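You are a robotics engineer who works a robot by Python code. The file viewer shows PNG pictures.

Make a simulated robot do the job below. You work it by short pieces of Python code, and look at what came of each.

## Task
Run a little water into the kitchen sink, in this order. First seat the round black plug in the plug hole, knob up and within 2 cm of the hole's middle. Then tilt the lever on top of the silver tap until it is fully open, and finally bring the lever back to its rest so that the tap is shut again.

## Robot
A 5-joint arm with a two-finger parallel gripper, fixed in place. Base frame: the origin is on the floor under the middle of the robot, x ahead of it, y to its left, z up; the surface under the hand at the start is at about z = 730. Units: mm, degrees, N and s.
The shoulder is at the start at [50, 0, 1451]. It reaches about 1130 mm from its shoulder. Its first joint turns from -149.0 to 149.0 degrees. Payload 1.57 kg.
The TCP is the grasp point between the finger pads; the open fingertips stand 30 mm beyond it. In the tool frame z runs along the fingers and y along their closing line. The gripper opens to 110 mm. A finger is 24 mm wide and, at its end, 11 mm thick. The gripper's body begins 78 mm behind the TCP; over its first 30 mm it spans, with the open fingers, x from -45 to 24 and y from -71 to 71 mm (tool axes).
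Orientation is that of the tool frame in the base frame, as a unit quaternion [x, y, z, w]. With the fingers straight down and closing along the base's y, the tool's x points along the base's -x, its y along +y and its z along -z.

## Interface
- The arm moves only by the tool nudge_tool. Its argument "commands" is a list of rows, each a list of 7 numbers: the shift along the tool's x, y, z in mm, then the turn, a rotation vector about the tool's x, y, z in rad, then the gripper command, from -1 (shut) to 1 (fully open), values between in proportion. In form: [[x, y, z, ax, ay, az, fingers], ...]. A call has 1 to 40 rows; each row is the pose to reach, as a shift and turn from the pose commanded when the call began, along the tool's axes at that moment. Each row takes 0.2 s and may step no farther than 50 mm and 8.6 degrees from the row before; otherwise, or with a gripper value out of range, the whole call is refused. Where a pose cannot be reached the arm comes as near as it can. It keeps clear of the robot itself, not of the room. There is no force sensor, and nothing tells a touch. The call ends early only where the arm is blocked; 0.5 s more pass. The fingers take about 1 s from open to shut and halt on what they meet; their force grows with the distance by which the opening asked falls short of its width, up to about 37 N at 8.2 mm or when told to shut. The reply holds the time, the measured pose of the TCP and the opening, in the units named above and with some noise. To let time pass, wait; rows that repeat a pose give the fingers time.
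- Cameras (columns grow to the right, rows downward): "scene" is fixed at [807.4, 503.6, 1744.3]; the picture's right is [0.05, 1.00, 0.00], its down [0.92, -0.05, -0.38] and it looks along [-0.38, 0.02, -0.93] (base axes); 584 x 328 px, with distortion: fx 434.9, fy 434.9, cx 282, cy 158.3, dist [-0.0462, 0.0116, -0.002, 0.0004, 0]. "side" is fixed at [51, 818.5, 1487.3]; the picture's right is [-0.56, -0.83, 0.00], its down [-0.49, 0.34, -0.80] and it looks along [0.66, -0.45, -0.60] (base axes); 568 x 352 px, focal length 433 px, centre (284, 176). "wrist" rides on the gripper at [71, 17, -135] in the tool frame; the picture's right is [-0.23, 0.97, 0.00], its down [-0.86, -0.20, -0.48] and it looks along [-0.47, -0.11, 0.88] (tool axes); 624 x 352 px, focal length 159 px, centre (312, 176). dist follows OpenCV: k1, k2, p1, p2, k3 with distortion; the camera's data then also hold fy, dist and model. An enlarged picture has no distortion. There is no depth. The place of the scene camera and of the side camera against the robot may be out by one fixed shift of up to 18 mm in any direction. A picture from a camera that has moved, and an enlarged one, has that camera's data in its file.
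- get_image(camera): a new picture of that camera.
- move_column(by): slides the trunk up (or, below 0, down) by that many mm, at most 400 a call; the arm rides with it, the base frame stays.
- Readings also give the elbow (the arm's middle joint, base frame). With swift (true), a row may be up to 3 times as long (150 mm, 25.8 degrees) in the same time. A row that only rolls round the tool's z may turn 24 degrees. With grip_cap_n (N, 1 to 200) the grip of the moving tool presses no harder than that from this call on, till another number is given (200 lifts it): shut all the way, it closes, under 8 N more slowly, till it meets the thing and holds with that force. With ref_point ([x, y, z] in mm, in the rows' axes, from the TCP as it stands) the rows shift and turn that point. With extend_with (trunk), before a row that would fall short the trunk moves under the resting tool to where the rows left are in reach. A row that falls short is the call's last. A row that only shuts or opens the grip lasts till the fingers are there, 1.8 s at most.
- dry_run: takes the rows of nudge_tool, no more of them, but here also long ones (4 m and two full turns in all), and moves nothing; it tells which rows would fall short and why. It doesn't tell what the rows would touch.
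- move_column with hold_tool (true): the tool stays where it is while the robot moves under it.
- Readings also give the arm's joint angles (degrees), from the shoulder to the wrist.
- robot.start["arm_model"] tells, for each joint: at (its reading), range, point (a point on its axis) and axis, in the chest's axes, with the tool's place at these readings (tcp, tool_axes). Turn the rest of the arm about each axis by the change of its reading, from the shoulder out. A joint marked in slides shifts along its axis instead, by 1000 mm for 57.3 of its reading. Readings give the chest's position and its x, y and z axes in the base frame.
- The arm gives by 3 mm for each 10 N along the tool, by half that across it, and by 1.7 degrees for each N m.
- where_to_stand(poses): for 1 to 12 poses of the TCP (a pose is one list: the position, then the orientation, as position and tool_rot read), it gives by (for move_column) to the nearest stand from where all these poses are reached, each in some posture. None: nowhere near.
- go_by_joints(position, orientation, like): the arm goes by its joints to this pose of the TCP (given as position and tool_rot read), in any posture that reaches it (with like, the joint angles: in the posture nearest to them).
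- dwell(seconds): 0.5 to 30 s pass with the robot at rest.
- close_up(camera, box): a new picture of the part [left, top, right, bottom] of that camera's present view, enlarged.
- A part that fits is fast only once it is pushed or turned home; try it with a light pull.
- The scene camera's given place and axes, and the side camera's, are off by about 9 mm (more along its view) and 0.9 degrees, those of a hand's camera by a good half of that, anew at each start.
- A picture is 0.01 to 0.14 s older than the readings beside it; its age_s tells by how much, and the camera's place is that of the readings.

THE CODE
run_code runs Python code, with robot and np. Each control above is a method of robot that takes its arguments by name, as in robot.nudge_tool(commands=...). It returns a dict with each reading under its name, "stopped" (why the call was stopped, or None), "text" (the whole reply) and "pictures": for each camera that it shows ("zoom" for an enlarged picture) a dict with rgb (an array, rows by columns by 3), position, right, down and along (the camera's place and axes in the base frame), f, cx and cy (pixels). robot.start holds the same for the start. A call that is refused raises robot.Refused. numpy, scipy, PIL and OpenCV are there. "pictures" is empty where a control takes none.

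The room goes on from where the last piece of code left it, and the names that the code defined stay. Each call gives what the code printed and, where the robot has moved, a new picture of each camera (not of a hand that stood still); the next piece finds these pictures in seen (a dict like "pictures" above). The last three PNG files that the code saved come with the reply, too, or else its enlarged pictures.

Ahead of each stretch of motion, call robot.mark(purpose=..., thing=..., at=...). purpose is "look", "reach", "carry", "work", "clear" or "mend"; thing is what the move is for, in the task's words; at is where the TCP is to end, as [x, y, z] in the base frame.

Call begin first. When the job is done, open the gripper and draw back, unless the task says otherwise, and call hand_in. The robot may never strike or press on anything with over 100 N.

Request:
begin()

```text
The code runs in /workdir/runs/start0.
clock: 0.0
position: [468.5, 435.4, 1214.1]
tool_rot: [0.001, 1.0, 0.0, 0.0]
finger_gap: 110.2
joint angles: [-46.2, 0.0, 0.0, 4.9, 0.0, -90.0, 46.2]
elbow: [398.2, 361.5, 1453.8]
trunk travel left (down, up): [-946.0, 24.0]
chest position: [-0.2, -1.1, 1451.9]
chest axes: [[1.0, 0.0, 0.0001], [0.0, 1.0, 0.0], [-0.0001, 0.0, 1.0]]
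at 0 s; pictures: scene, wrist, side
```

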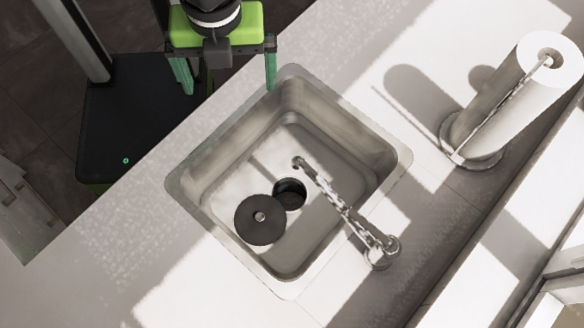

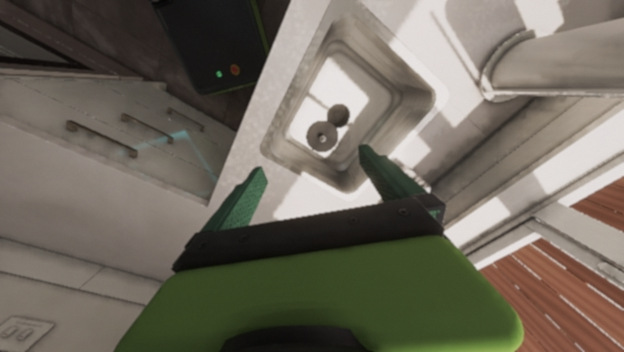

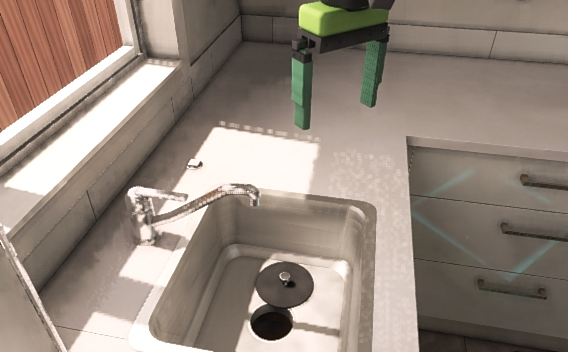

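```python
import json
from PIL import Image
s=robot.start
for k,v in s.items():
    if k!='pictures': print(k, v)
for k,p in s['pictures'].items():
    print(k,{a:b for a,b in p.items() if a!='rgb'})
z1=robot.close_up(camera='scene',box=[220,160,330,260])
z2=robot.close_up(camera='side',box=[230,250,330,350])
z3=robot.close_up(camera='side',box=[110,160,280,265])
for z in (z1,z2,z3):
    print(z['text']); p=z['pictures']['zoom']; print(p['rgb'].shape,{a:b for a,b in p.items() if a!='rgb'})
```

```text
stopped None
text clock: 0.0
position: [468.5, 435.4, 1214.1]
tool_rot: [0.001, 1.0, 0.0, 0.0]
finger_gap: 110.2
joint angles: [-46.2, 0.0, 0.0, 4.9, 0.0, -90.0, 46.2]
elbow: [398.2, 361.5, 1453.8]
trunk travel left (down, up): [-946.0, 24.0]
chest position: [-0.2, -1.1, 1451.9]
chest axes: [[1.0, 0.0, 0.0001], [0.0, 1.0, 0.0], [-0.0001, 0.0, 1.0]]
clock 0.0
position [468.5, 435.4, 1214.1]
tool_rot [0.001, 1.0, 0.0, 0.0]
finger_gap 110.2
joint angles [-46.2, 0.0, 0.0, 4.9, 0.0, -90.0, 46.2]
elbow [398.2, 361.5, 1453.8]
trunk travel left (down, up) [-946.0, 24.0]
chest position [-0.2, -1.1, 1451.9]
chest axes [[1.0, 0.0, 0.0001], [0.0, 1.0, 0.0], [-0.0001, 0.0, 1.0]]
arm_model {'at': [-46.17, 0.0, 0.0, 4.86, 0.0, -90.0, 46.17], 'range': [[-147.0, 147.0], [0.0, 0.0], [0.0, 0.0], [0.0, 22.0], [-164.0, 164.0], [-115.0, 115.0], [-172.0, 172.0]], 'point': [[50.2, -0.1, -109.9], [50.2, -0.1, 0.1], [327.2, 288.5, 0.1], [399.7, 364.1, 0.1], [399.7, 364.1, 0.1], [469.0, 436.2, 0.1], [469.0, 436.2, -64.9]], 'axis': [[-0.0001, 0.0, -1.0], [0.0, 0.0, 0.0], [0.0, 0.0, 0.0], [0.6925, 0.7214, 0.0], [0.6925, 0.7214, 0.0], [0.7214, -0.6925, -0.0001], [-0.0001, 0.0, -1.0]], 'slides': [False, False, False, True, False, False, False], 'tcp': [469.0, 436.2, -237.9], 'tool_axes': [[-1.0, -0.0001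, 0.0001], [-0.0001, 1.0, 0.0], [-0.0001, 0.0, -1.0]]}
scene {'position': array([ 807.4,  503.6, 1744.3]), 'right': array([0.054 , 0.9985, 0.    ]), 'down': array([ 0.9246, -0.05  , -0.3776]), 'along': array([-0.377 ,  0.0204, -0.926 ]), 'f': 434.9, 'cx': 282.0, 'cy': 158.3, 'fy': 434.9, 'dist': array([-0.0462,  0.0116, -0.002 ,  0.0004,  0.    ]), 'model': 'radial', 'age_s': 0.047}
wrist {'position': array([ 397.9,  453.2, 1349.9]), 'right': array([ 0.2281,  0.9737, -0.0011]), 'down': array([ 0.8547, -0.1996,  0.4794]), 'along': array([ 0.4664, -0.1102, -0.8776]), 'f': 158.8, 'cx': 312.0, 'cy': 176.0, 'age_s': 0.044}
side {'position': array([  51. ,  818.5, 1487.3]), 'right': array([-0.5628, -0.8266,  0.    ]), 'down': array([-0.4935,  0.3361, -0.8022]), 'along': array([ 0.6631, -0.4515, -0.5971]), 'f': 433.2, 'cx': 284.0, 'cy': 176.0, 'age_s': 0.046}
3.26 times; it has an f, cx and cy of its own
(327, 584, 3) {'position': array([ 807.4,  503.6, 1744.3]), 'right': array([0.054 , 0.9985, 0.    ]), 'down': array([ 0.9246, -0.05  , -0.3776]), 'along': array([-0.377 ,  0.0204, -0.926 ]), 'f': 1416.1, 'cx': 314.9, 'cy': -5.7, 'age_s': 0.047}
3.52 times; it has an f, cx and cy of its own
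(352, 568, 3) {'position': array([  51. ,  818.5, 1487.3]), 'right': array([-0.5628, -0.8266,  0.    ]), 'down': array([-0.4935,  0.3361, -0.8022]), 'along': array([ 0.6631, -0.4515, -0.5971]), 'f': 1524.7, 'cx': 298.1, 'cy': -260.5, 'age_s': 0.046}
3.34 times; it has an f, cx and cy of its own
(352, 568, 3) {'position': array([  51. ,  818.5, 1487.3]), 'right': array([-0.5628, -0.8266,  0.    ]), 'down': array([-0.4935,  0.3361, -0.8022]), 'along': array([ 0.6631, -0.4515, -0.5971]), 'f': 1447.3, 'cx': 581.4, 'cy': 54.0, 'age_s': 0.046}
at 0 s; pictures: 002_zoom.png, 003_zoom.png, 004_zoom.png
```

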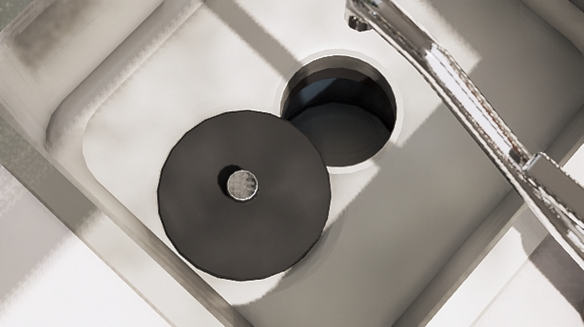

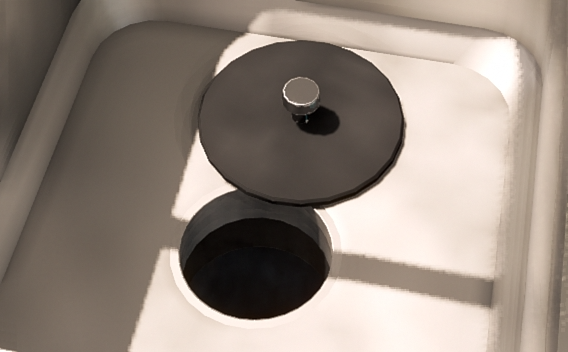

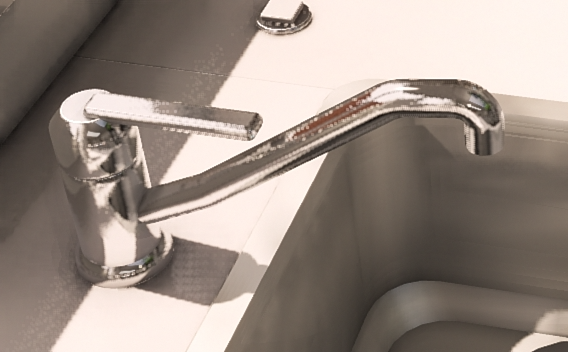

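```python
import cv2
def ray(p,u,v):
    if 'dist' in p and p.get('dist') is not None:
        K=np.array([[p['f'],0,p['cx']],[0,p.get('fy',p['f']),p['cy']],[0,0,1]])
        x,y=cv2.undistortPoints(np.array([[[u,v]]],float),K,np.array(p['dist']))[0,0]
    else:
        x=(u-p['cx'])/p['f']; y=(v-p['cy'])/p['f']
    d=np.array(p['along'])+x*np.array(p['right'])+y*np.array(p['down'])
    return np.array(p['position'],float),d/np.linalg.norm(d)
def tri(*obs):
    A=np.zeros((3,3));b=np.zeros(3);rs=[ray(*o) for o in obs]
    for o,d in rs:
        M=np.eye(3)-np.outer(d,d);A+=M;b+=M@o
    X=np.linalg.solve(A,b)
    return X.round(1),[round(float(np.linalg.norm(np.cross(X-o,d))),1) for o,d in rs]
def onz(p,u,v,z):
    o,d=ray(p,u,v);return (o+d*(z-o[2])/d[2]).round(1)
def proj(p,X):
    d=np.array(X,float)-p['position'];z=d@p['along']
    x=d@p['right']/z;y=d@p['down']/z
    if 'dist' in p:
        k1,k2,p1,p2,k3=p['dist'];r2=x*x+y*y;f=1+k1*r2+k2*r2*r2+k3*r2**3
        x,y=x*f+2*p1*x*y+p2*(r2+2*x*x),y*f+p1*(r2+2*y*y)+2*p2*x*y
    return np.array([p['cx']+p['f']*x,p['cy']+p['f']*y])
def zoom(cam,box): return robot.close_up(camera=cam,box=box)['pictures']['zoom']
def save(p,name,k=2):
    im=Image.fromarray(p['rgb'] if isinstance(p,dict) else p);im=im.resize((im.width*k,im.height*k),Image.LANCZOS);im.save(name)
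Z1,Z2,Z3=[z['pictures']['zoom'] for z in (z1,z2,z3)]
Z4=zoom('scene',[280,145,420,280])
Z5=zoom('scene',[330,200,425,275])
Z6=zoom('side',[115,175,210,250])
save(Z4,'a.png');save(Z5,'b.png');save(Z6,'c.png')
print('knob',tri((Z1,242,185),(Z2,301,90)))
print('hole',tri((Z1,338,111),(Z2,256,255)))
print('plug',tri((Z1,244,195),(Z2,301,121)))
```

```text
knob (array([554.2, 469.3, 768.8]), [3.8, 3.8])
hole (array([492.9, 541.7, 735.1]), [4.1, 4.1])
plug (array([554.2, 469.4, 740.2]), [3.7, 3.7])
at 0 s; pictures: a.png, b.png, c.png
```

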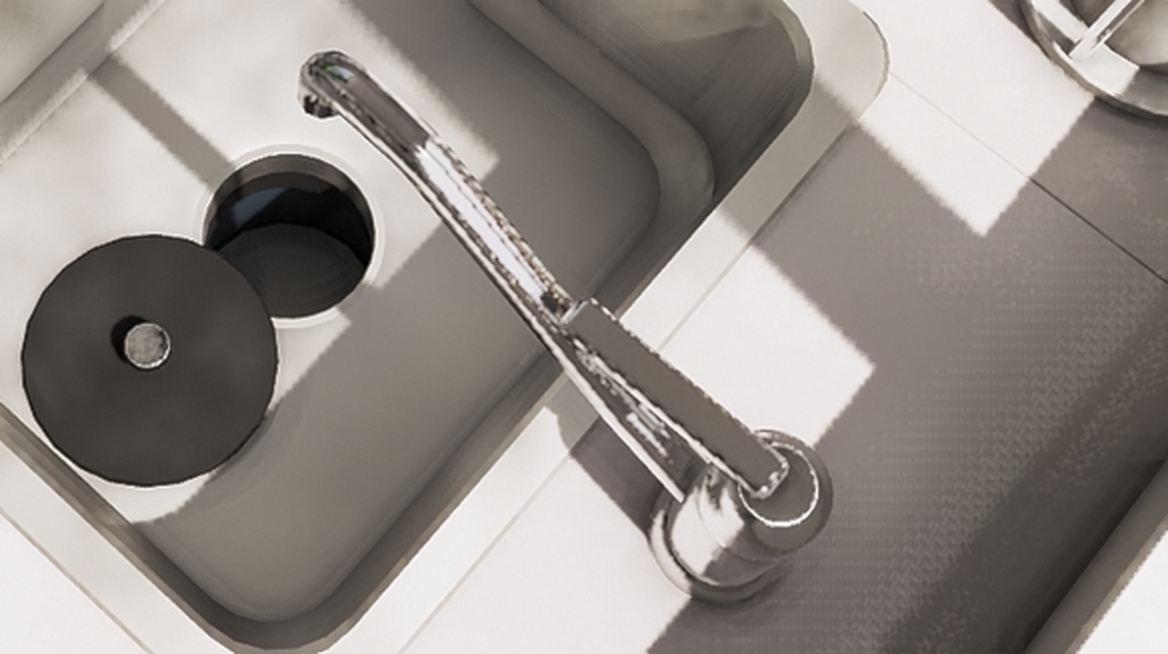

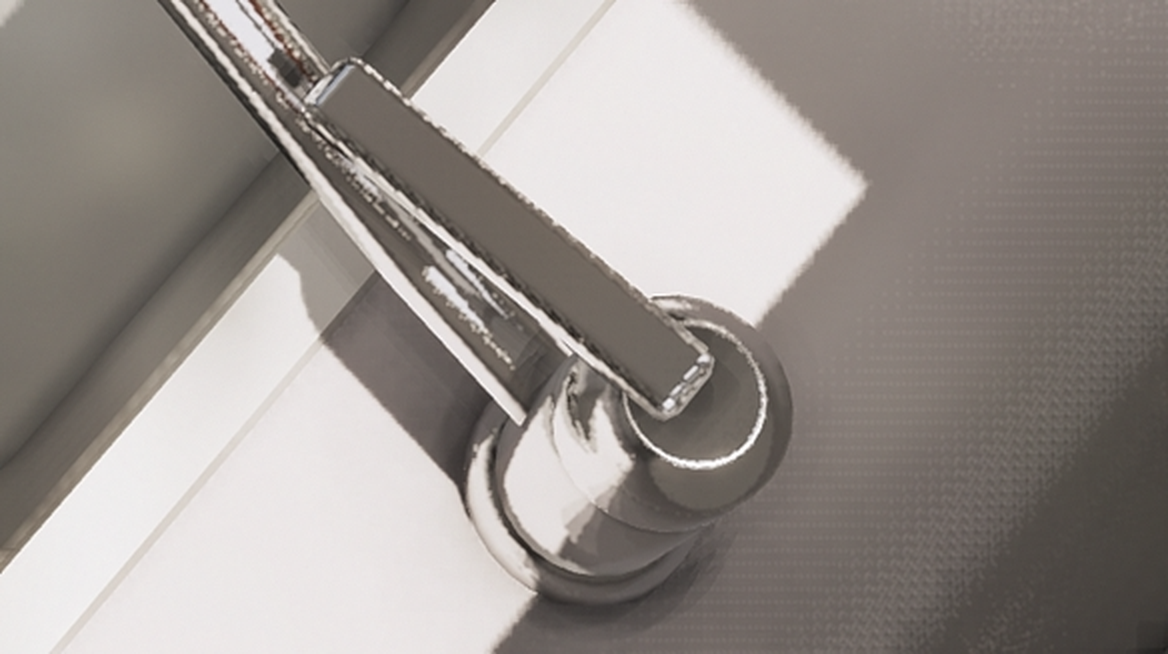

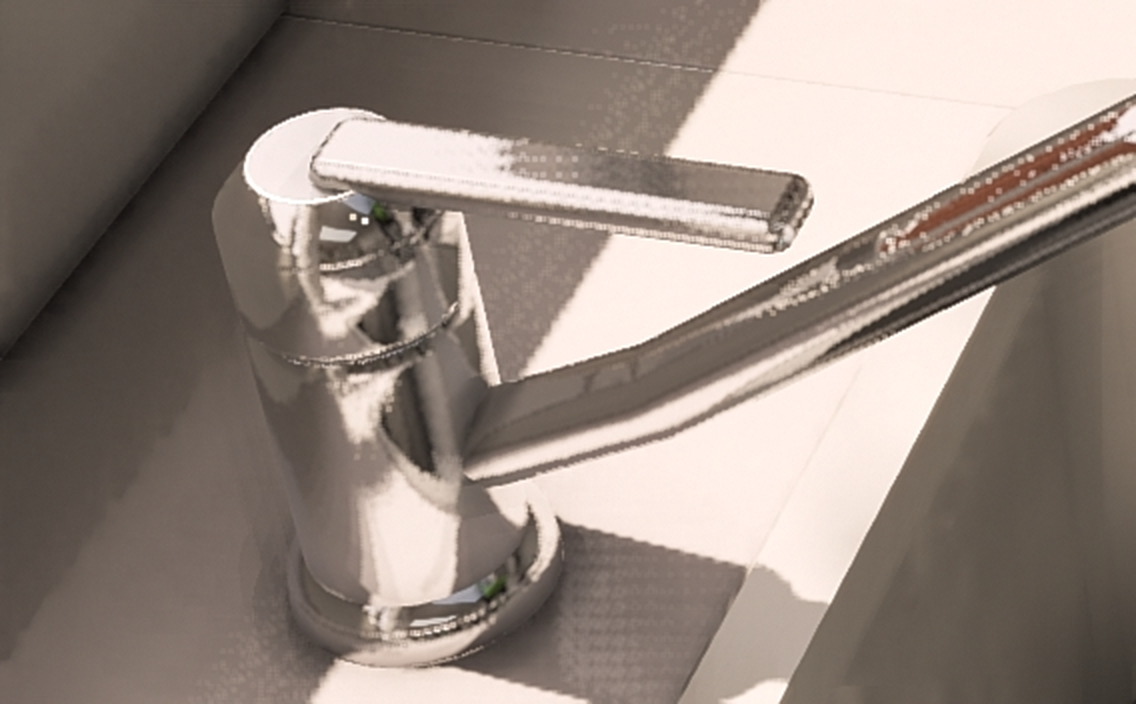

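```python
print('cap top',tri((Z5,695/2,394/2),(Z6,318/2,156/2)))
print('lever root',tri((Z5,682/2,378/2),(Z6,335/2,145/2)))
print('lever tip',tri((Z5,337/2,87/2),(Z6,785/2,193/2)))
print('base',tri((Z5,590/2,485/2),(Z6,425/2,570/2)))
print('spout outlet',tri((Z4,320/2,103/2),(Z3,482,148)))
print('spout top',tri((Z4,425/2,152/2),(Z3,385,85)))
S=robot.start['pictures']
for sg in (1,-1):
    X=np.array([468.5,435.4+sg*60.5,1184.1])
    print(proj(S['scene'],X),proj(S['side'],X),proj(S['wrist'],X))
Z7=zoom('scene',[150,10,300,110])
Z8=zoom('side',[270,10,410,140])
Z9=zoom('wrist',[240,70,400,200])
save(Z7,'a.png');save(Z8,'b.png');save(Z9,'c.png')
```

```text
cap top (array([ 679.7,  697. , 1015.9]), [3.9, 3.9])
lever root (array([ 677. ,  694.1, 1018.9]), [3.9, 3.9])
lever tip (array([ 616. ,  632.6, 1020.7]), [3.0, 3.0])
base (array([679.5, 697.9, 910.1]), [3.3, 3.3])
spout outlet (array([ 531.5,  546.6, 1020.4]), [3.8, 3.8])
spout top (array([ 564.4,  580.4, 1053.5]), [3.8, 3.8])
[264.52843617  90.07109835] [306.74757169 124.86985104] [364.89107585 150.71167085]
[183.14618931  94.00232045] [370.69047382 102.34664905] [261.10382485 173.01690003]
at 0 s; pictures: a.png, b.png, c.png
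```

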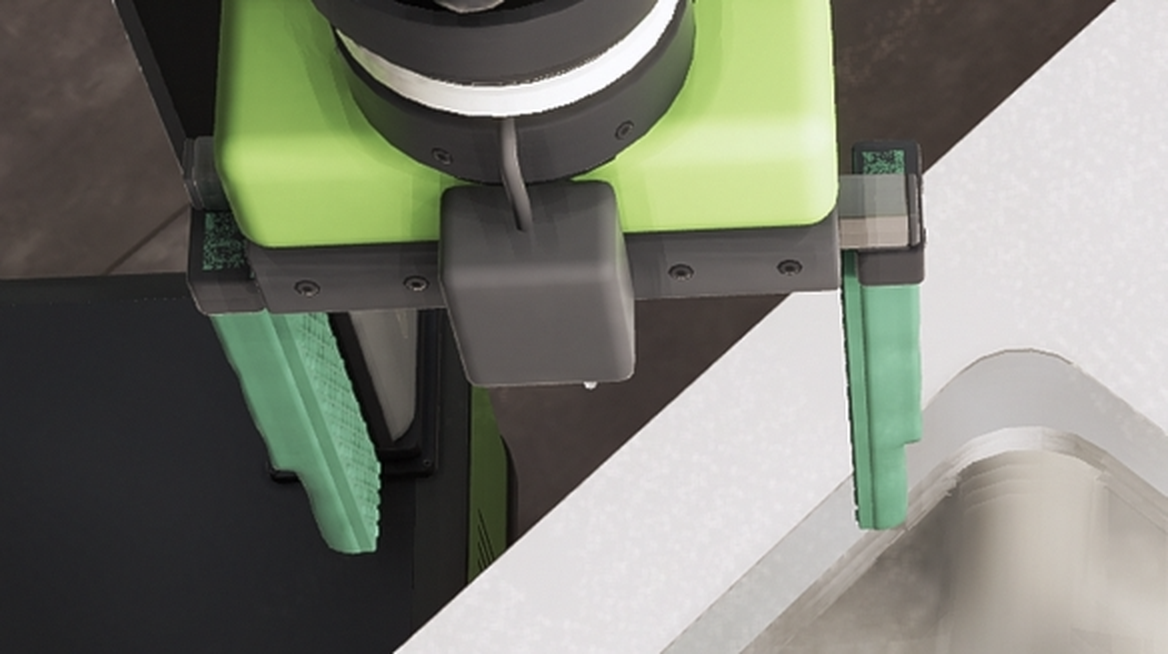

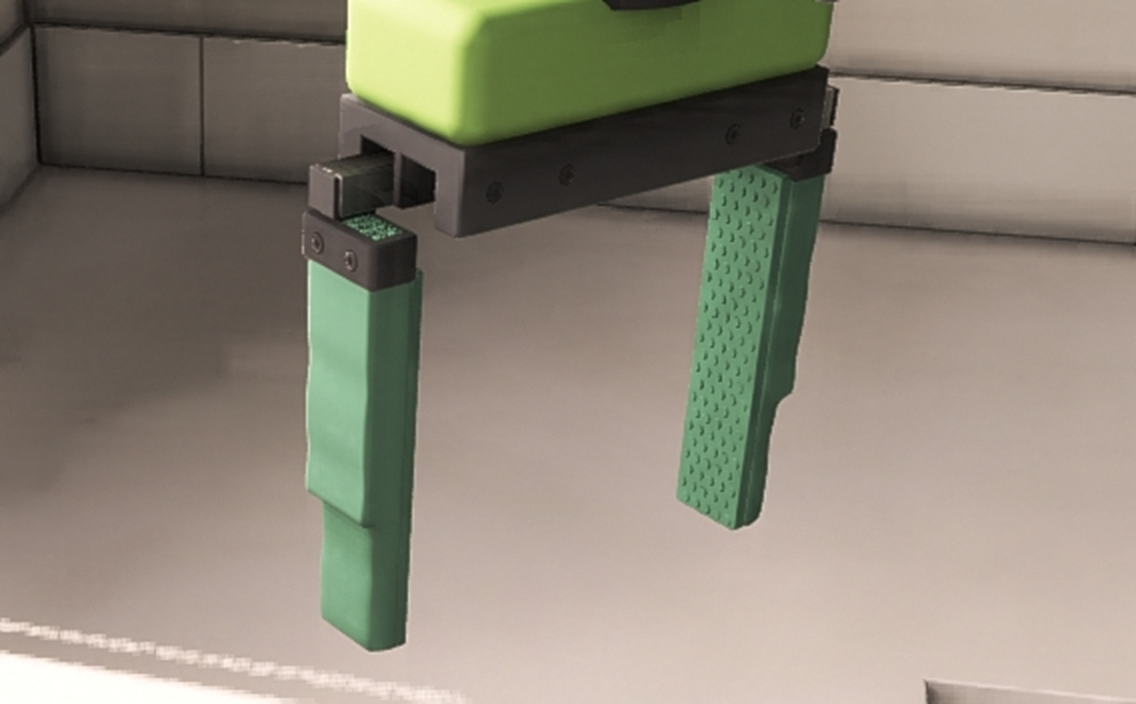

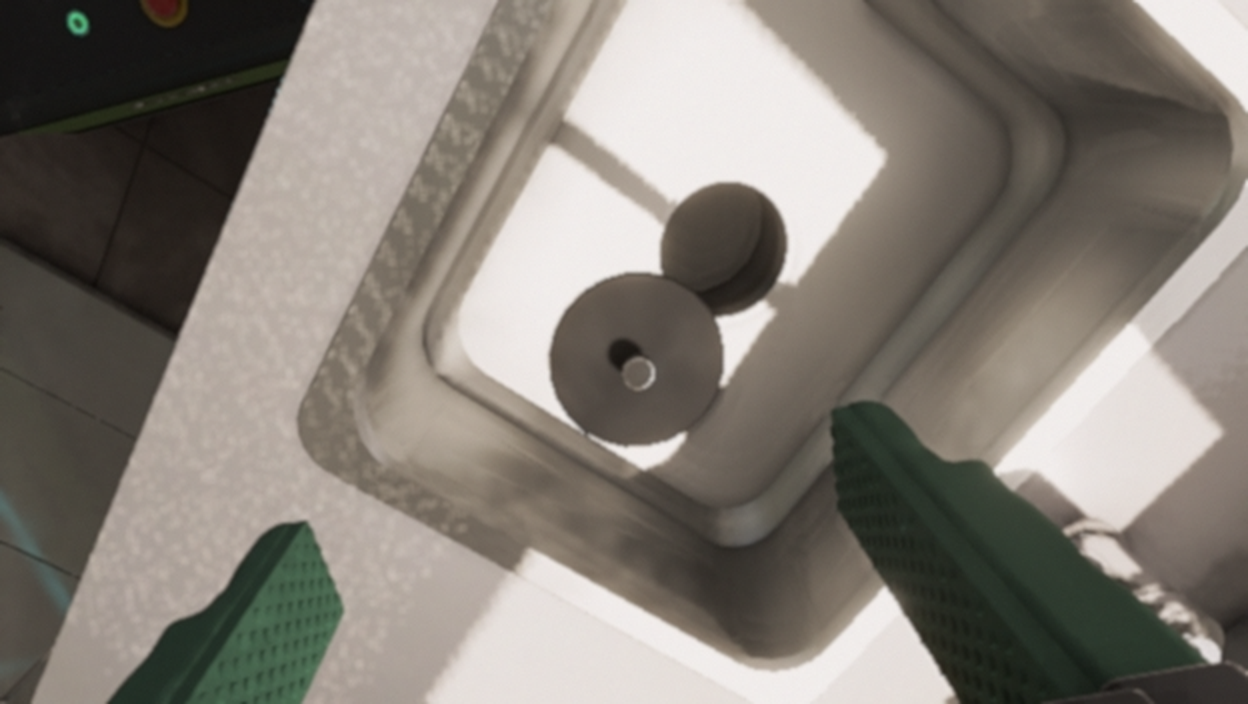

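```python
from scipy.optimize import least_squares
from scipy.spatial.transform import Rotation as Rot
def corr(p,c,Rt=None):
    # c: 3 shift, 3 rot (deg) in the camera's own axes
    B=np.array([p['right'],p['down'],p['along']]).T
    B2=B@Rot.from_rotvec(np.radians(c[3:6])).as_matrix()
    q=dict(p);q['position']=p['position']+B@c[:3];q['right'],q['down'],q['along']=B2.T
    return q
T0=np.array([468.8,435.8,1214.1])
def tip(sx,y): return T0+np.array([sx*12,y,-30])
known=[('scene',Z7,860/2,528/2,tip(1,55.1)),('scene',Z7,375/2,551/2,tip(1,-55.1)),
 ('side',Z8,405/2,644/2,tip(-1,55.1)),('side',Z8,677/2,497/2,tip(1,-55.1)),('side',Z8,733/2,529/2,tip(-1,-55.1)),
 ('wrist',Z9,305/2,521/2,tip(-1,-55.1)),('wrist',Z9,343/2,607/2,tip(1,-55.1)),('wrist',Z9,833/2,410/2,tip(-1,55.1)),('wrist',Z9,836/2,497/2,tip(1,55.1))]
for c,p,u,v,X in known: print(c,(proj(p,X)-[u,v]).round(1),p['f'])
pts={'knob':[('scene',Z1,242,185),('side',Z2,301,90),('wrist',Z9,638/2,373/2)],
'hole':[('scene',Z1,338,111),('side',Z2,256,255),('wrist',Z9,724/2,248/2)],
'plug':[('scene',Z1,244,195),('side',Z2,301,121),('wrist',Z9,636/2,358/2)],
'cap':[('scene',Z5,695/2,394/2),('side',Z6,318/2,156/2)],
'root':[('scene',Z5,682/2,378/2),('side',Z6,335/2,145/2)],
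'ltip':[('scene',Z5,337/2,87/2),('side',Z6,785/2,193/2)],
'base':[('scene',Z5,590/2,485/2),('side',Z6,425/2,570/2)],
'outlet':[('scene',Z4,320/2,103/2),('side',Z3,482,148)],
'sptop':[('scene',Z4,425/2,152/2),('side',Z3,385,85)]}
cams=['scene','side','wrist']
def ba():
    names=list(pts)
    x0=np.concatenate([np.zeros(21)]+[tri(*[o[1:] for o in pts[n]])[0] for n in names])
    def getc(x,c,p):
        q=corr(p,x[6*cams.index(c):6*cams.index(c)+6])
        if c!='wrist': q['position']=q['position']+x[18:21]
        return q
    def res(x):
        r=[]
        for i,c in enumerate(cams):
            k=0.55 if c=='wrist' else 1
            r+=list(x[6*i:6*i+3]/(np.array([4.5,4.5,7])*k))+list(x[6*i+3:6*i+6]/(0.52*k))
        r+=list(x[18:21]/8)
        for c,p,u,v,X in known:
            r+=list((proj(getc(x,c,p),X)-[u,v])/p['f']*np.linalg.norm(X-p['position'])/0.7)
        for j,n in enumerate(names):
            X=x[21+3*j:24+3*j]
            for c,p,u,v in pts[n]:
                r+=list((proj(getc(x,c,p),X)-[u,v])/p['f']*np.linalg.norm(X-p['position'])/1.0)
        return np.array(r)
    sol=least_squares(res,x0);x=sol.x
    cov=np.linalg.inv(sol.jac.T@sol.jac);sd=np.sqrt(np.diag(cov))
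    print('cost',sol.cost,'\n',x[:18].reshape(3,6).round(2),x[18:21].round(1))
    P={n:x[21+3*j:24+3*j] for j,n in enumerate(names)}
    for j,n in enumerate(names): print(n,P[n].round(1),sd[21+3*j:24+3*j].round(1))
    return P,(lambda c,p:getc(x,c,p))
P,C=ba()
```

```text
scene [-18.4  22.5] 1408.9
scene [-18.6  22.4] 1408.9
side [13.1 -4.2] 1172.9
side [ 6. -4.] 1172.9
side [ 7.6 -3.6] 1172.9
wrist [ 2.4 -8.4] 430.0
wrist [ 3.6 -3.4] 430.0
wrist [  2.  -11.4] 430.0
wrist [ 5.6 -0.1] 430.0
cost 22.081426801921836 
 [[ 0.16  1.71 -2.15 -0.1   0.11  0.1 ]
 [ 2.64 -0.12  5.53  0.02  0.02 -0.28]
 [ 0.99 -2.43 -1.33 -0.05  0.12  0.  ]] [  6.4 -10.1  -3.5]
knob [562.7 457.2 763.8] [2.1 1.6 5.3]
hole [501.3 530.1 730.6] [1.9 1.7 5.7]
plug [561.7 457.5 734.8] [2.2 1.7 5.7]
cap [ 688.4  685.7 1009.3] [2.3 2.1 2.8]
root [ 685.7  682.8 1012.4] [2.3 2.1 2.7]
ltip [ 624.2  621.2 1014.7] [1.8 1.7 2.4]
base [688.4 686.3 903.4] [2.6 2.3 3.8]
outlet [ 539.3  535.3 1015.2] [1.3 1.2 2.1]
sptop [ 572.3  569.1 1048. ] [1.4 1.3 1.9]
at 0 s; pictures: none, as the robot has not moved
```

```python
sc=C('scene',S['scene']); sd_=C('side',S['side'])
def pol(X): return (round(float(np.hypot(X[0]-50,X[1])),1),round(float(np.degrees(np.arctan2(X[1],X[0]-50))),1),round(float(X[2]),1))
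for n in P: print(n,pol(P[n]))
Za=zoom('scene',[150,50,430,310]); Zb=zoom('side',[110,170,430,352])
save(Za,'a.png');save(Zb,'b.png')
for rows in ([[0,0,20,0,0,0,1]],[[0,0,100,0,0,0,1]],[[0,0,400,0,0,0,1]]):
    print(robot.dry_run(commands=rows)['text'])
```

```text
knob (687.0, 41.7, 763.8)
hole (696.2, 49.6, 730.6)
plug (686.4, 41.8, 734.8)
cap (936.9, 47.0, 1009.3)
root (932.9, 47.0, 1012.4)
ltip (845.9, 47.3, 1014.7)
base (937.3, 47.1, 903.4)
outlet (725.2, 47.6, 1015.2)
sptop (772.4, 47.5, 1048.0)
would fall short: row 1 (row 1: the arm can't take that pose from this posture; short by 20.0 mm and 0.0 degrees; no clear posture reaches the last pose from here; with extend_with the robot looks for a place from which the rows are in reach)
would fall short: row 1 (row 1: the arm can't take that pose from this posture; short by 99.0 mm and 0.0 degrees; the last pose is in reach with the trunk moved by -100.0 mm; with extend_with the robot looks for a place from which the rows are in reach)
would fall short: row 1 (row 1: the arm can't take that pose from this posture; short by 399.0 mm and 0.0 degrees; the last pose is in reach with the trunk moved by -400.0 mm; with extend_with the robot looks for a place from which the rows are in reach)
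at 0 s; pictures: scene, wrist, side, a.png, b.png
```

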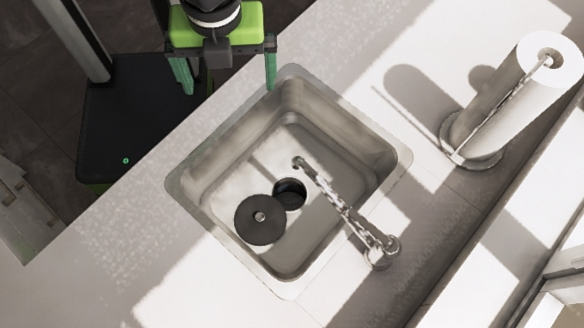

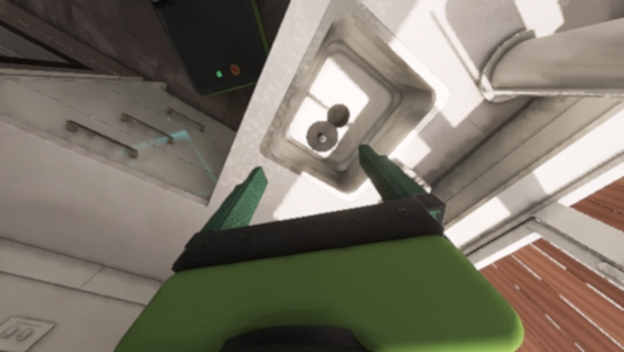

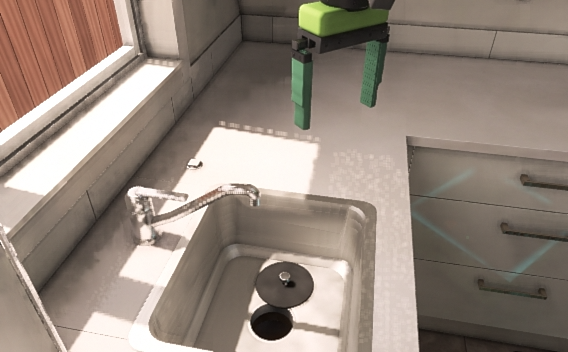

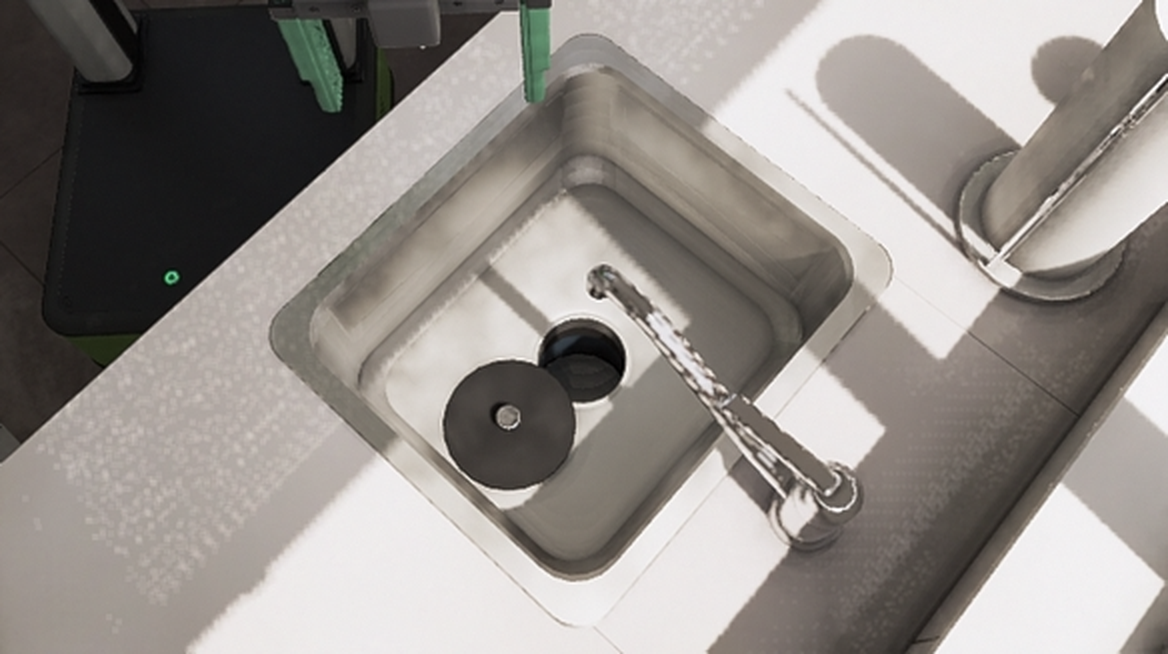

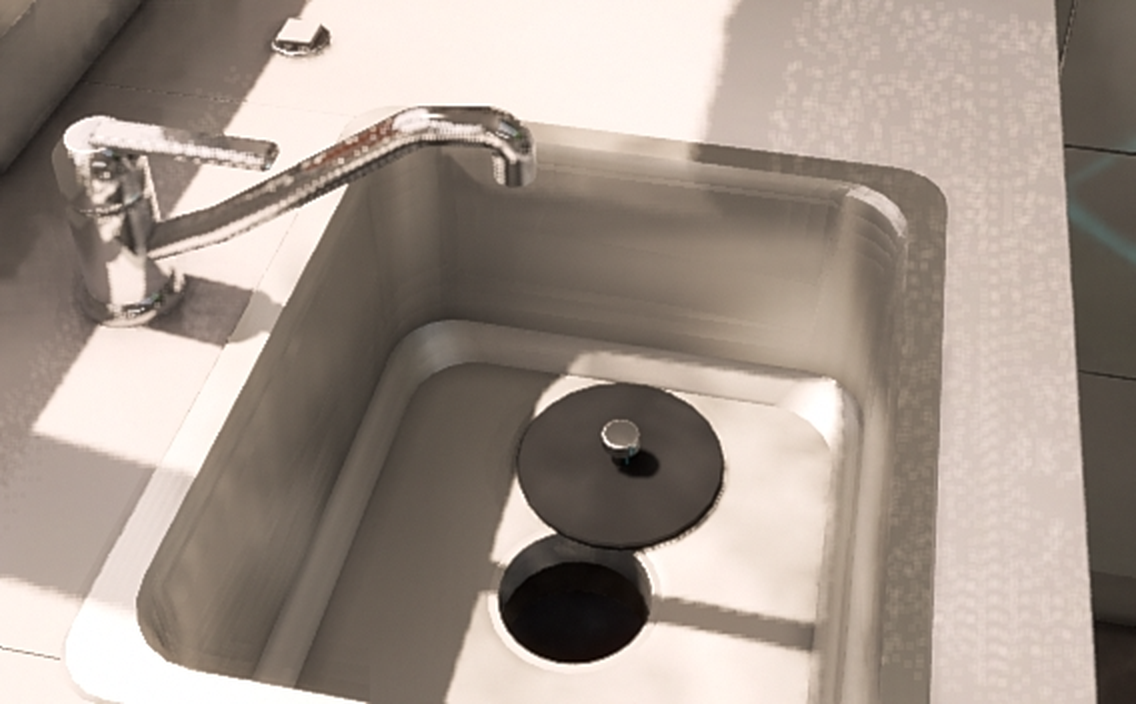

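```python
za=C('scene',Za); zb=C('side',Zb)
ang=np.radians(45.3); U=np.array([np.cos(ang),np.sin(ang),0]); V=np.array([-np.sin(ang),np.cos(ang),0])
def uv(X): X=np.array(X)-[50,0,0]; return np.array([X@U,X@V,X[2]]).round(1)
for n in P: print(n,uv(P[n]))
for nm,(u,v) in dict(front_in1=(330,292),front_in2=(545,88),front_out1=(300,292),front_out2=(550,52),right_in1=(330,385),right_in2=(540,565),left_in1=(630,78),left_in2=(838,240),back_in1=(620,558),back_in2=(845,295),edge1=(100,378),edge2=(480,35)).items():
    print(nm,uv(onz(za,u/2,v/2,903)))
for nm,(u,v) in dict(front_in1=(905,260),front_in2=(880,690),front_out=(945,240),front_out2=(930,690),right_in1=(560,150),right_in2=(850,185),edge1=(1058,60),edge2=(1095,690),back1=(320,230),back2=(150,570)).items():
    print('side',nm,uv(onz(zb,u/2,v/2,903)))
# spout profile in the tap's plane
n_=np.cross(P['outlet']-P['base'],[0,0,1]);n_/=np.linalg.norm(n_)
def onplane(p,u,v,X0,n):
    o,d=ray(p,u,v);return o+d*((X0-o)@n)/(d@n)
z6=C('side',Z6); z3=C('side',Z3)
for nm,(u,v) in dict(s0=(480,430),s1=(660,390),s2=(800,320),s3=(960,235),s4=(1130,150),lt=(795,212),lr=(330,155),seam=(355,308)).items():
    print(nm,uv(onplane(z6,u/2,v/2,P['base'],n_)))
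for nm,(u,v) in dict(s5=(385,98),s6=(455,97),s7=(482,110),s8=(483,148)).items():
    print(nm,uv(onplane(z3,u,v,P['base'],n_)))
Zc=zoom('side',[258,255,312,300]);save(Zc,'a.png')
Zd=zoom('side',[290,0,400,60]);save(Zd,'b.png')
```

```text
knob [685.6 -42.9 763.8]
hole [694.3  52.1 730.6]
plug [685.1 -41.9 734.8]
cap [ 936.4   28.5 1009.3]
root [ 932.5   28.4 1012.4]
ltip [ 845.4   28.8 1014.7]
base [936.9  28.9 903.4]
outlet [ 724.7   28.7 1015.2]
sptop [ 771.9   29.1 1048. ]
front_in1 [532.4 -83.9 903. ]
front_in2 [535.2 180.1 903. ]
front_out1 [ 513.8 -100.3  903. ]
front_out2 [513.3 211.4 903. ]
right_in1 [ 590.1 -139.4  903. ]
right_in2 [ 809.8 -132.2  903. ]
left_in1 [585.5 238.6 903. ]
left_in2 [820.  233.4 903. ]
back_in1 [851.6 -88.5 903. ]
back_in2 [853.7 196.8 903. ]
edge1 [ 447.6 -257.7  903. ]
edge2 [453.  182.5 903. ]
side front_in1 [534.8 -72.9 903. ]
side front_in2 [535.5 187.3 903. ]
side front_out [513.7 -93.3 903. ]
side front_out2 [515.4 183.5 903. ]
side right_in1 [ 739.2 -129.7  903. ]
side right_in2 [ 568.3 -130.3  903. ]
side edge1 [ 445.1 -279.2  903. ]
side edge2 [448.7 170.8 903. ]
side back1 [855.1 -36.1 903. ]
side back2 [854.  189.1 903. ]
s0 [916.7  28.9 944.7]
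s1 [877.2  28.9 961.7]
s2 [846.2  28.8 984.3]
s3 [ 812.4   28.8 1010.1]
s4 [ 778.5   28.8 1034.8]
lt [ 843.6   28.8 1010.6]
lr [ 933.9   28.9 1010.3]
seam [936.8  28.9 972.6]
s5 [ 773.3   28.8 1039.4]
s6 [ 737.6   28.7 1045.3]
s7 [ 724.4   28.7 1039.2]
s8 [ 724.8   28.7 1015. ]
at 0 s; pictures: a.png, b.png
```

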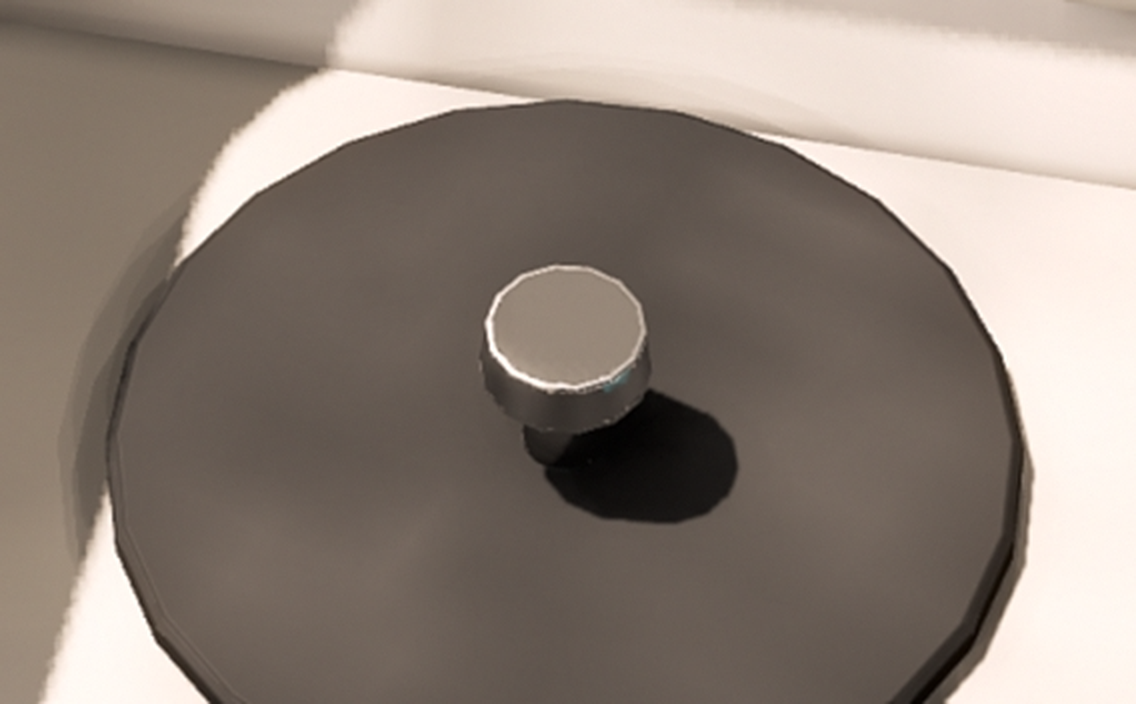

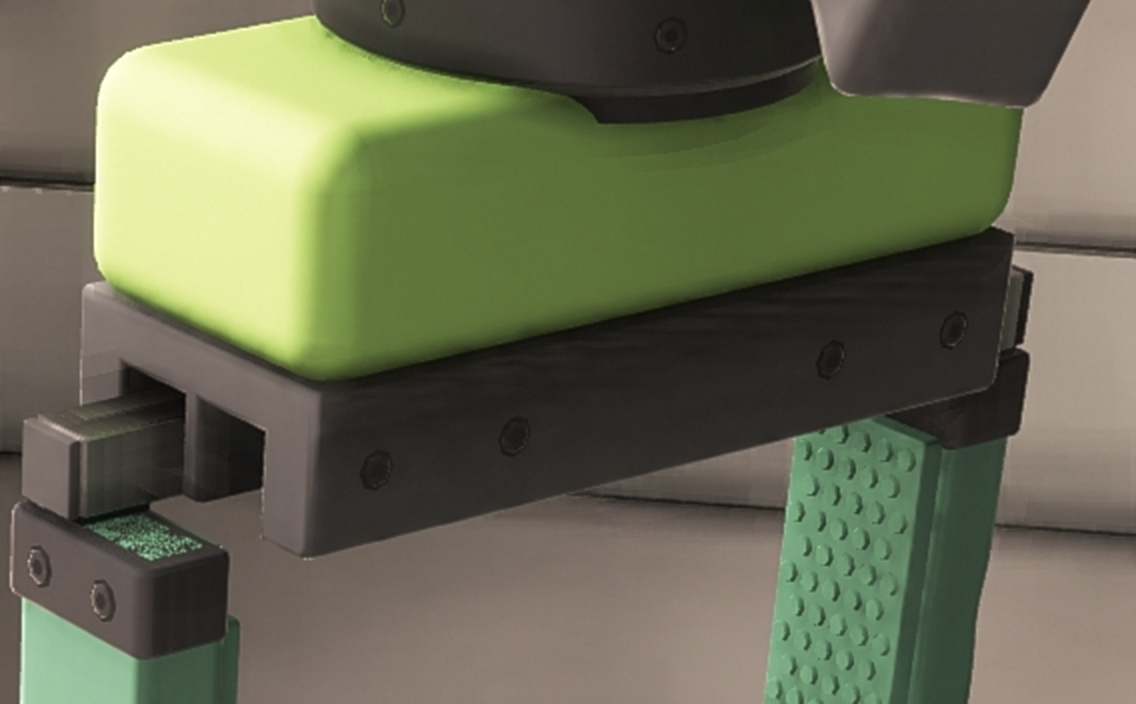

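```python
R0=np.diag([-1.,1,-1]); L=238.0; SH=np.array([50.,-1.0,0])
def fk(az,rw,th,q7,zw):
    # az of the arm, wrist radius, lean forward, last roll, wrist height
    Rz=Rot.from_euler('z',az,degrees=True).as_matrix()
    R=Rz@Rot.from_euler('y',-th,degrees=True).as_matrix()@Rot.from_euler('z',-q7,degrees=True).as_matrix()@R0
    W=SH+Rz@np.array([rw,0,0])+[0,0,zw]
    return W+L*R[:,2],R
def cfg(r):
    q=r['joint angles'];return np.array([-q[0],605+(q[3]-4.86)*17.4533,q[5]+90,q[6],r['chest position'][2]+0.1])
def rows_from(c0,cs,gs):
    p0,Ra=fk(*c0);out=[]
    for c,g in zip(cs,gs):
        p,R=fk(*c);out.append([float(x) for x in list(Ra.T@(p-p0))+list(Rot.from_matrix(Ra.T@R).as_rotvec())+[g]])
    return out
def ease(n): t=np.arange(1,n+1)/n; return 0.5*t+0.5*(3*t*t-2*t**3)
def gap(mm): return mm/55-1
def aim(X,th,beyond):
    # configuration that puts the point 'beyond' mm past the TCP on X
    d=np.array(X)-SH;az=np.degrees(np.arctan2(d[1],d[0]));t=np.radians(th)
    return np.array([az,np.hypot(d[0],d[1])-(L+beyond)*np.sin(t),th,0,X[2]+(L+beyond)*np.cos(t)])
def show(r):
    print(r['text']);print('cfg',cfg(r).round(2),'fk',fk(*cfg(r))[0].round(1))
cur=np.array([46.17,605,0,46.17,1452.0]);print(fk(*cur))
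K=P['knob']-[0,0,5]
cg=aim(K,15,15);print(cg,fk(*cg)[0])
c1=cg.copy();c1[4]=cur[4]
e=ease(8)
rows=rows_from(cur,[cur+(c1-cur)*t for t in e],[1+(gap(52)-1)*t for t in e])
print(robot.dry_run(commands=rows)['text'])
for dz in (2,4,8):
    c2=c1.copy();c2[4]-=dz
    print(dz,robot.dry_run(commands=rows+rows_from(cur,[c2],[gap(52)]))['text'])
```

```text
(array([ 468.97520001,  435.44562293, 1214.        ]), array([[-1.0000000e+00,  1.2115964e-17,  0.0000000e+00],
       [-1.2115964e-17,  1.0000000e+00,  0.0000000e+00],
       [ 0.0000000e+00,  0.0000000e+00, -1.0000000e+00]]))
[  41.78536139  622.14420698   15.            0.         1003.14537536] [559.83052112 454.60676119 773.25502871]
every row is in reach
2 every row is in reach
4 would fall short: row 9 (row 9: the arm can't take that pose from this posture; short by 3.0 mm and 0.0 degrees; no clear posture reaches the last pose from here; it does with the tool turned by [-15.0, 1.0, -3.0] degrees about the base axes; with extend_with the robot looks for a place from which the rows are in reach)
8 would fall short: row 9 (row 9: the arm can't take that pose from this posture; short by 7.0 mm and 0.0 degrees; no clear posture reaches the last pose from here; it does with the tool turned by [-10.0, 11.0, 0.0] degrees about the base axes; with extend_with the robot looks for a place from which the rows are in reach)
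at 0 s; pictures: scene, wrist, side
```

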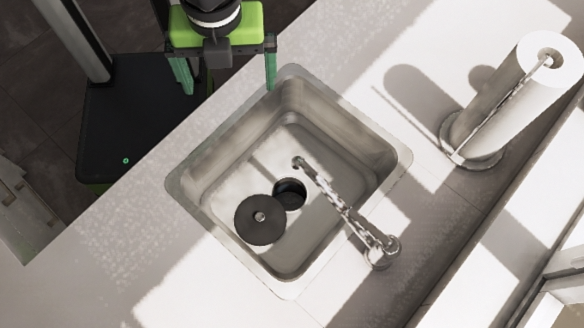

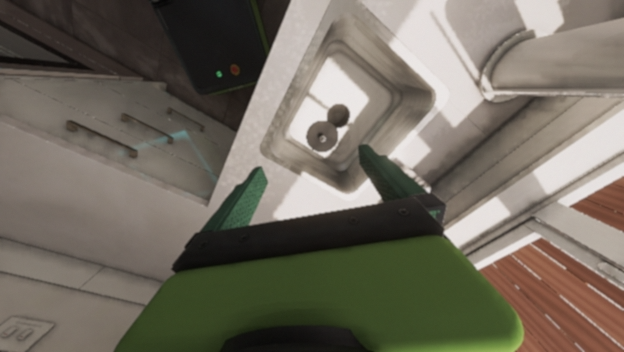

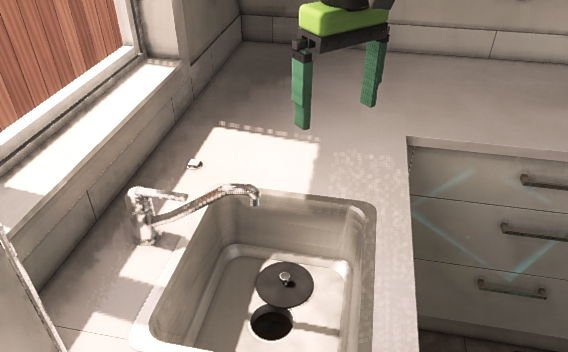

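```python
robot.mark(purpose='reach',thing='round black plug',at=[float(x) for x in fk(*cg)[0]])
r=robot.nudge_tool(commands=rows);show(r);cur=c1.copy();rA=r
r=robot.move_column(by=-330);show(r);cur[4]-=330;rB=r
```

```text
clock: 2.1
position: [558.2, 454.9, 1221.9]
tool_rot: [-0.355, 0.926, 0.048, 0.12]
finger_gap: 52.1
joint angles: [-41.7, 0.0, 0.0, 5.8, 0.2, -75.1, -0.2]
elbow: [438.7, 347.3, 1452.4]
joints allow a turn about the tool's z of: [170.0, -170.0]
trunk travel left (down, up): [-946.0, 24.0]
chest position: [-0.0, -1.2, 1451.8]
chest axes: [[1.0, 0.0, 0.0], [0.0, 1.0, 0.0], [0.0, 0.0, 1.0]]
cfg [ 4.1700e+01  6.2141e+02  1.4900e+01 -2.0000e-01  1.4519e+03] fk [ 559.7  453.1 1221.9]
clock: 6.2
position: [558.8, 456.6, 890.3]
tool_rot: [-0.354, 0.926, 0.048, 0.122]
finger_gap: 52.1
joint angles: [-41.8, 0.0, 0.0, 5.8, 0.2, -74.9, -0.1]
elbow: [439.3, 344.5, 1120.9]
trunk travel left (down, up): [-616.0, 354.0]
chest position: [-0.4, -0.6, 1122.6]
chest axes: [[1.0, 0.0, 0.0001], [0.0, 1.0, -0.0001], [-0.0001, 0.0001, 1.0]]
cfg [ 4.1800e+01  6.2141e+02  1.5100e+01 -1.0000e-01  1.1227e+03] fk [559.5 454.5 892.9]
at 6 s; pictures: scene, wrist, side
```

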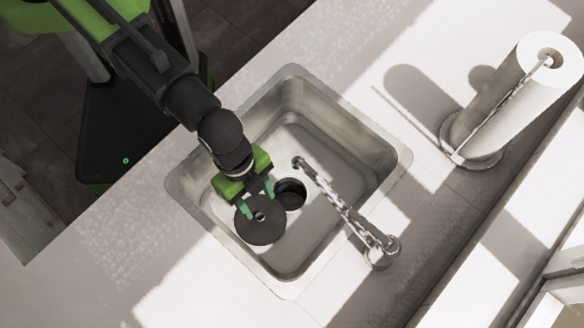

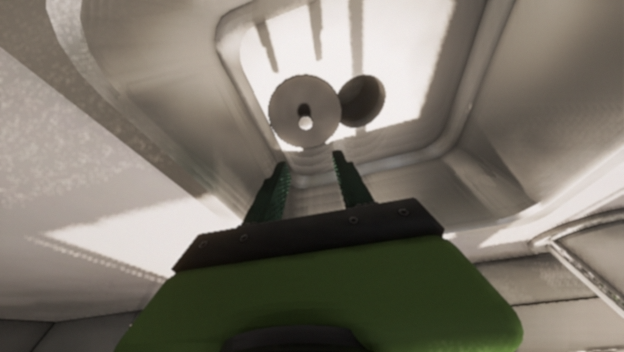

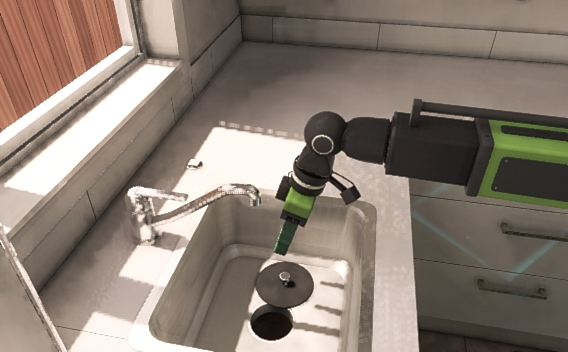

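```python
W1=zoom('wrist',[255,60,400,185]); A1=zoom('scene',[215,165,310,250]); B1=zoom('side',[250,195,330,300])
save(W1,'a.png');save(A1,'b.png');save(B1,'c.png')
print({k:v for k,v in W1.items() if k!='rgb'})
```

```text
{'position': array([ 470.6,  398.6, 1003.9]), 'right': array([-0.487 ,  0.8712,  0.0613]), 'down': array([0.656 , 0.3186, 0.6843]), 'along': array([ 0.5766,  0.3734, -0.7266]), 'f': 447.2, 'cx': 268.4, 'cy': 326.7, 'age_s': 0.033}
at 6 s; pictures: a.png, b.png, c.png
```

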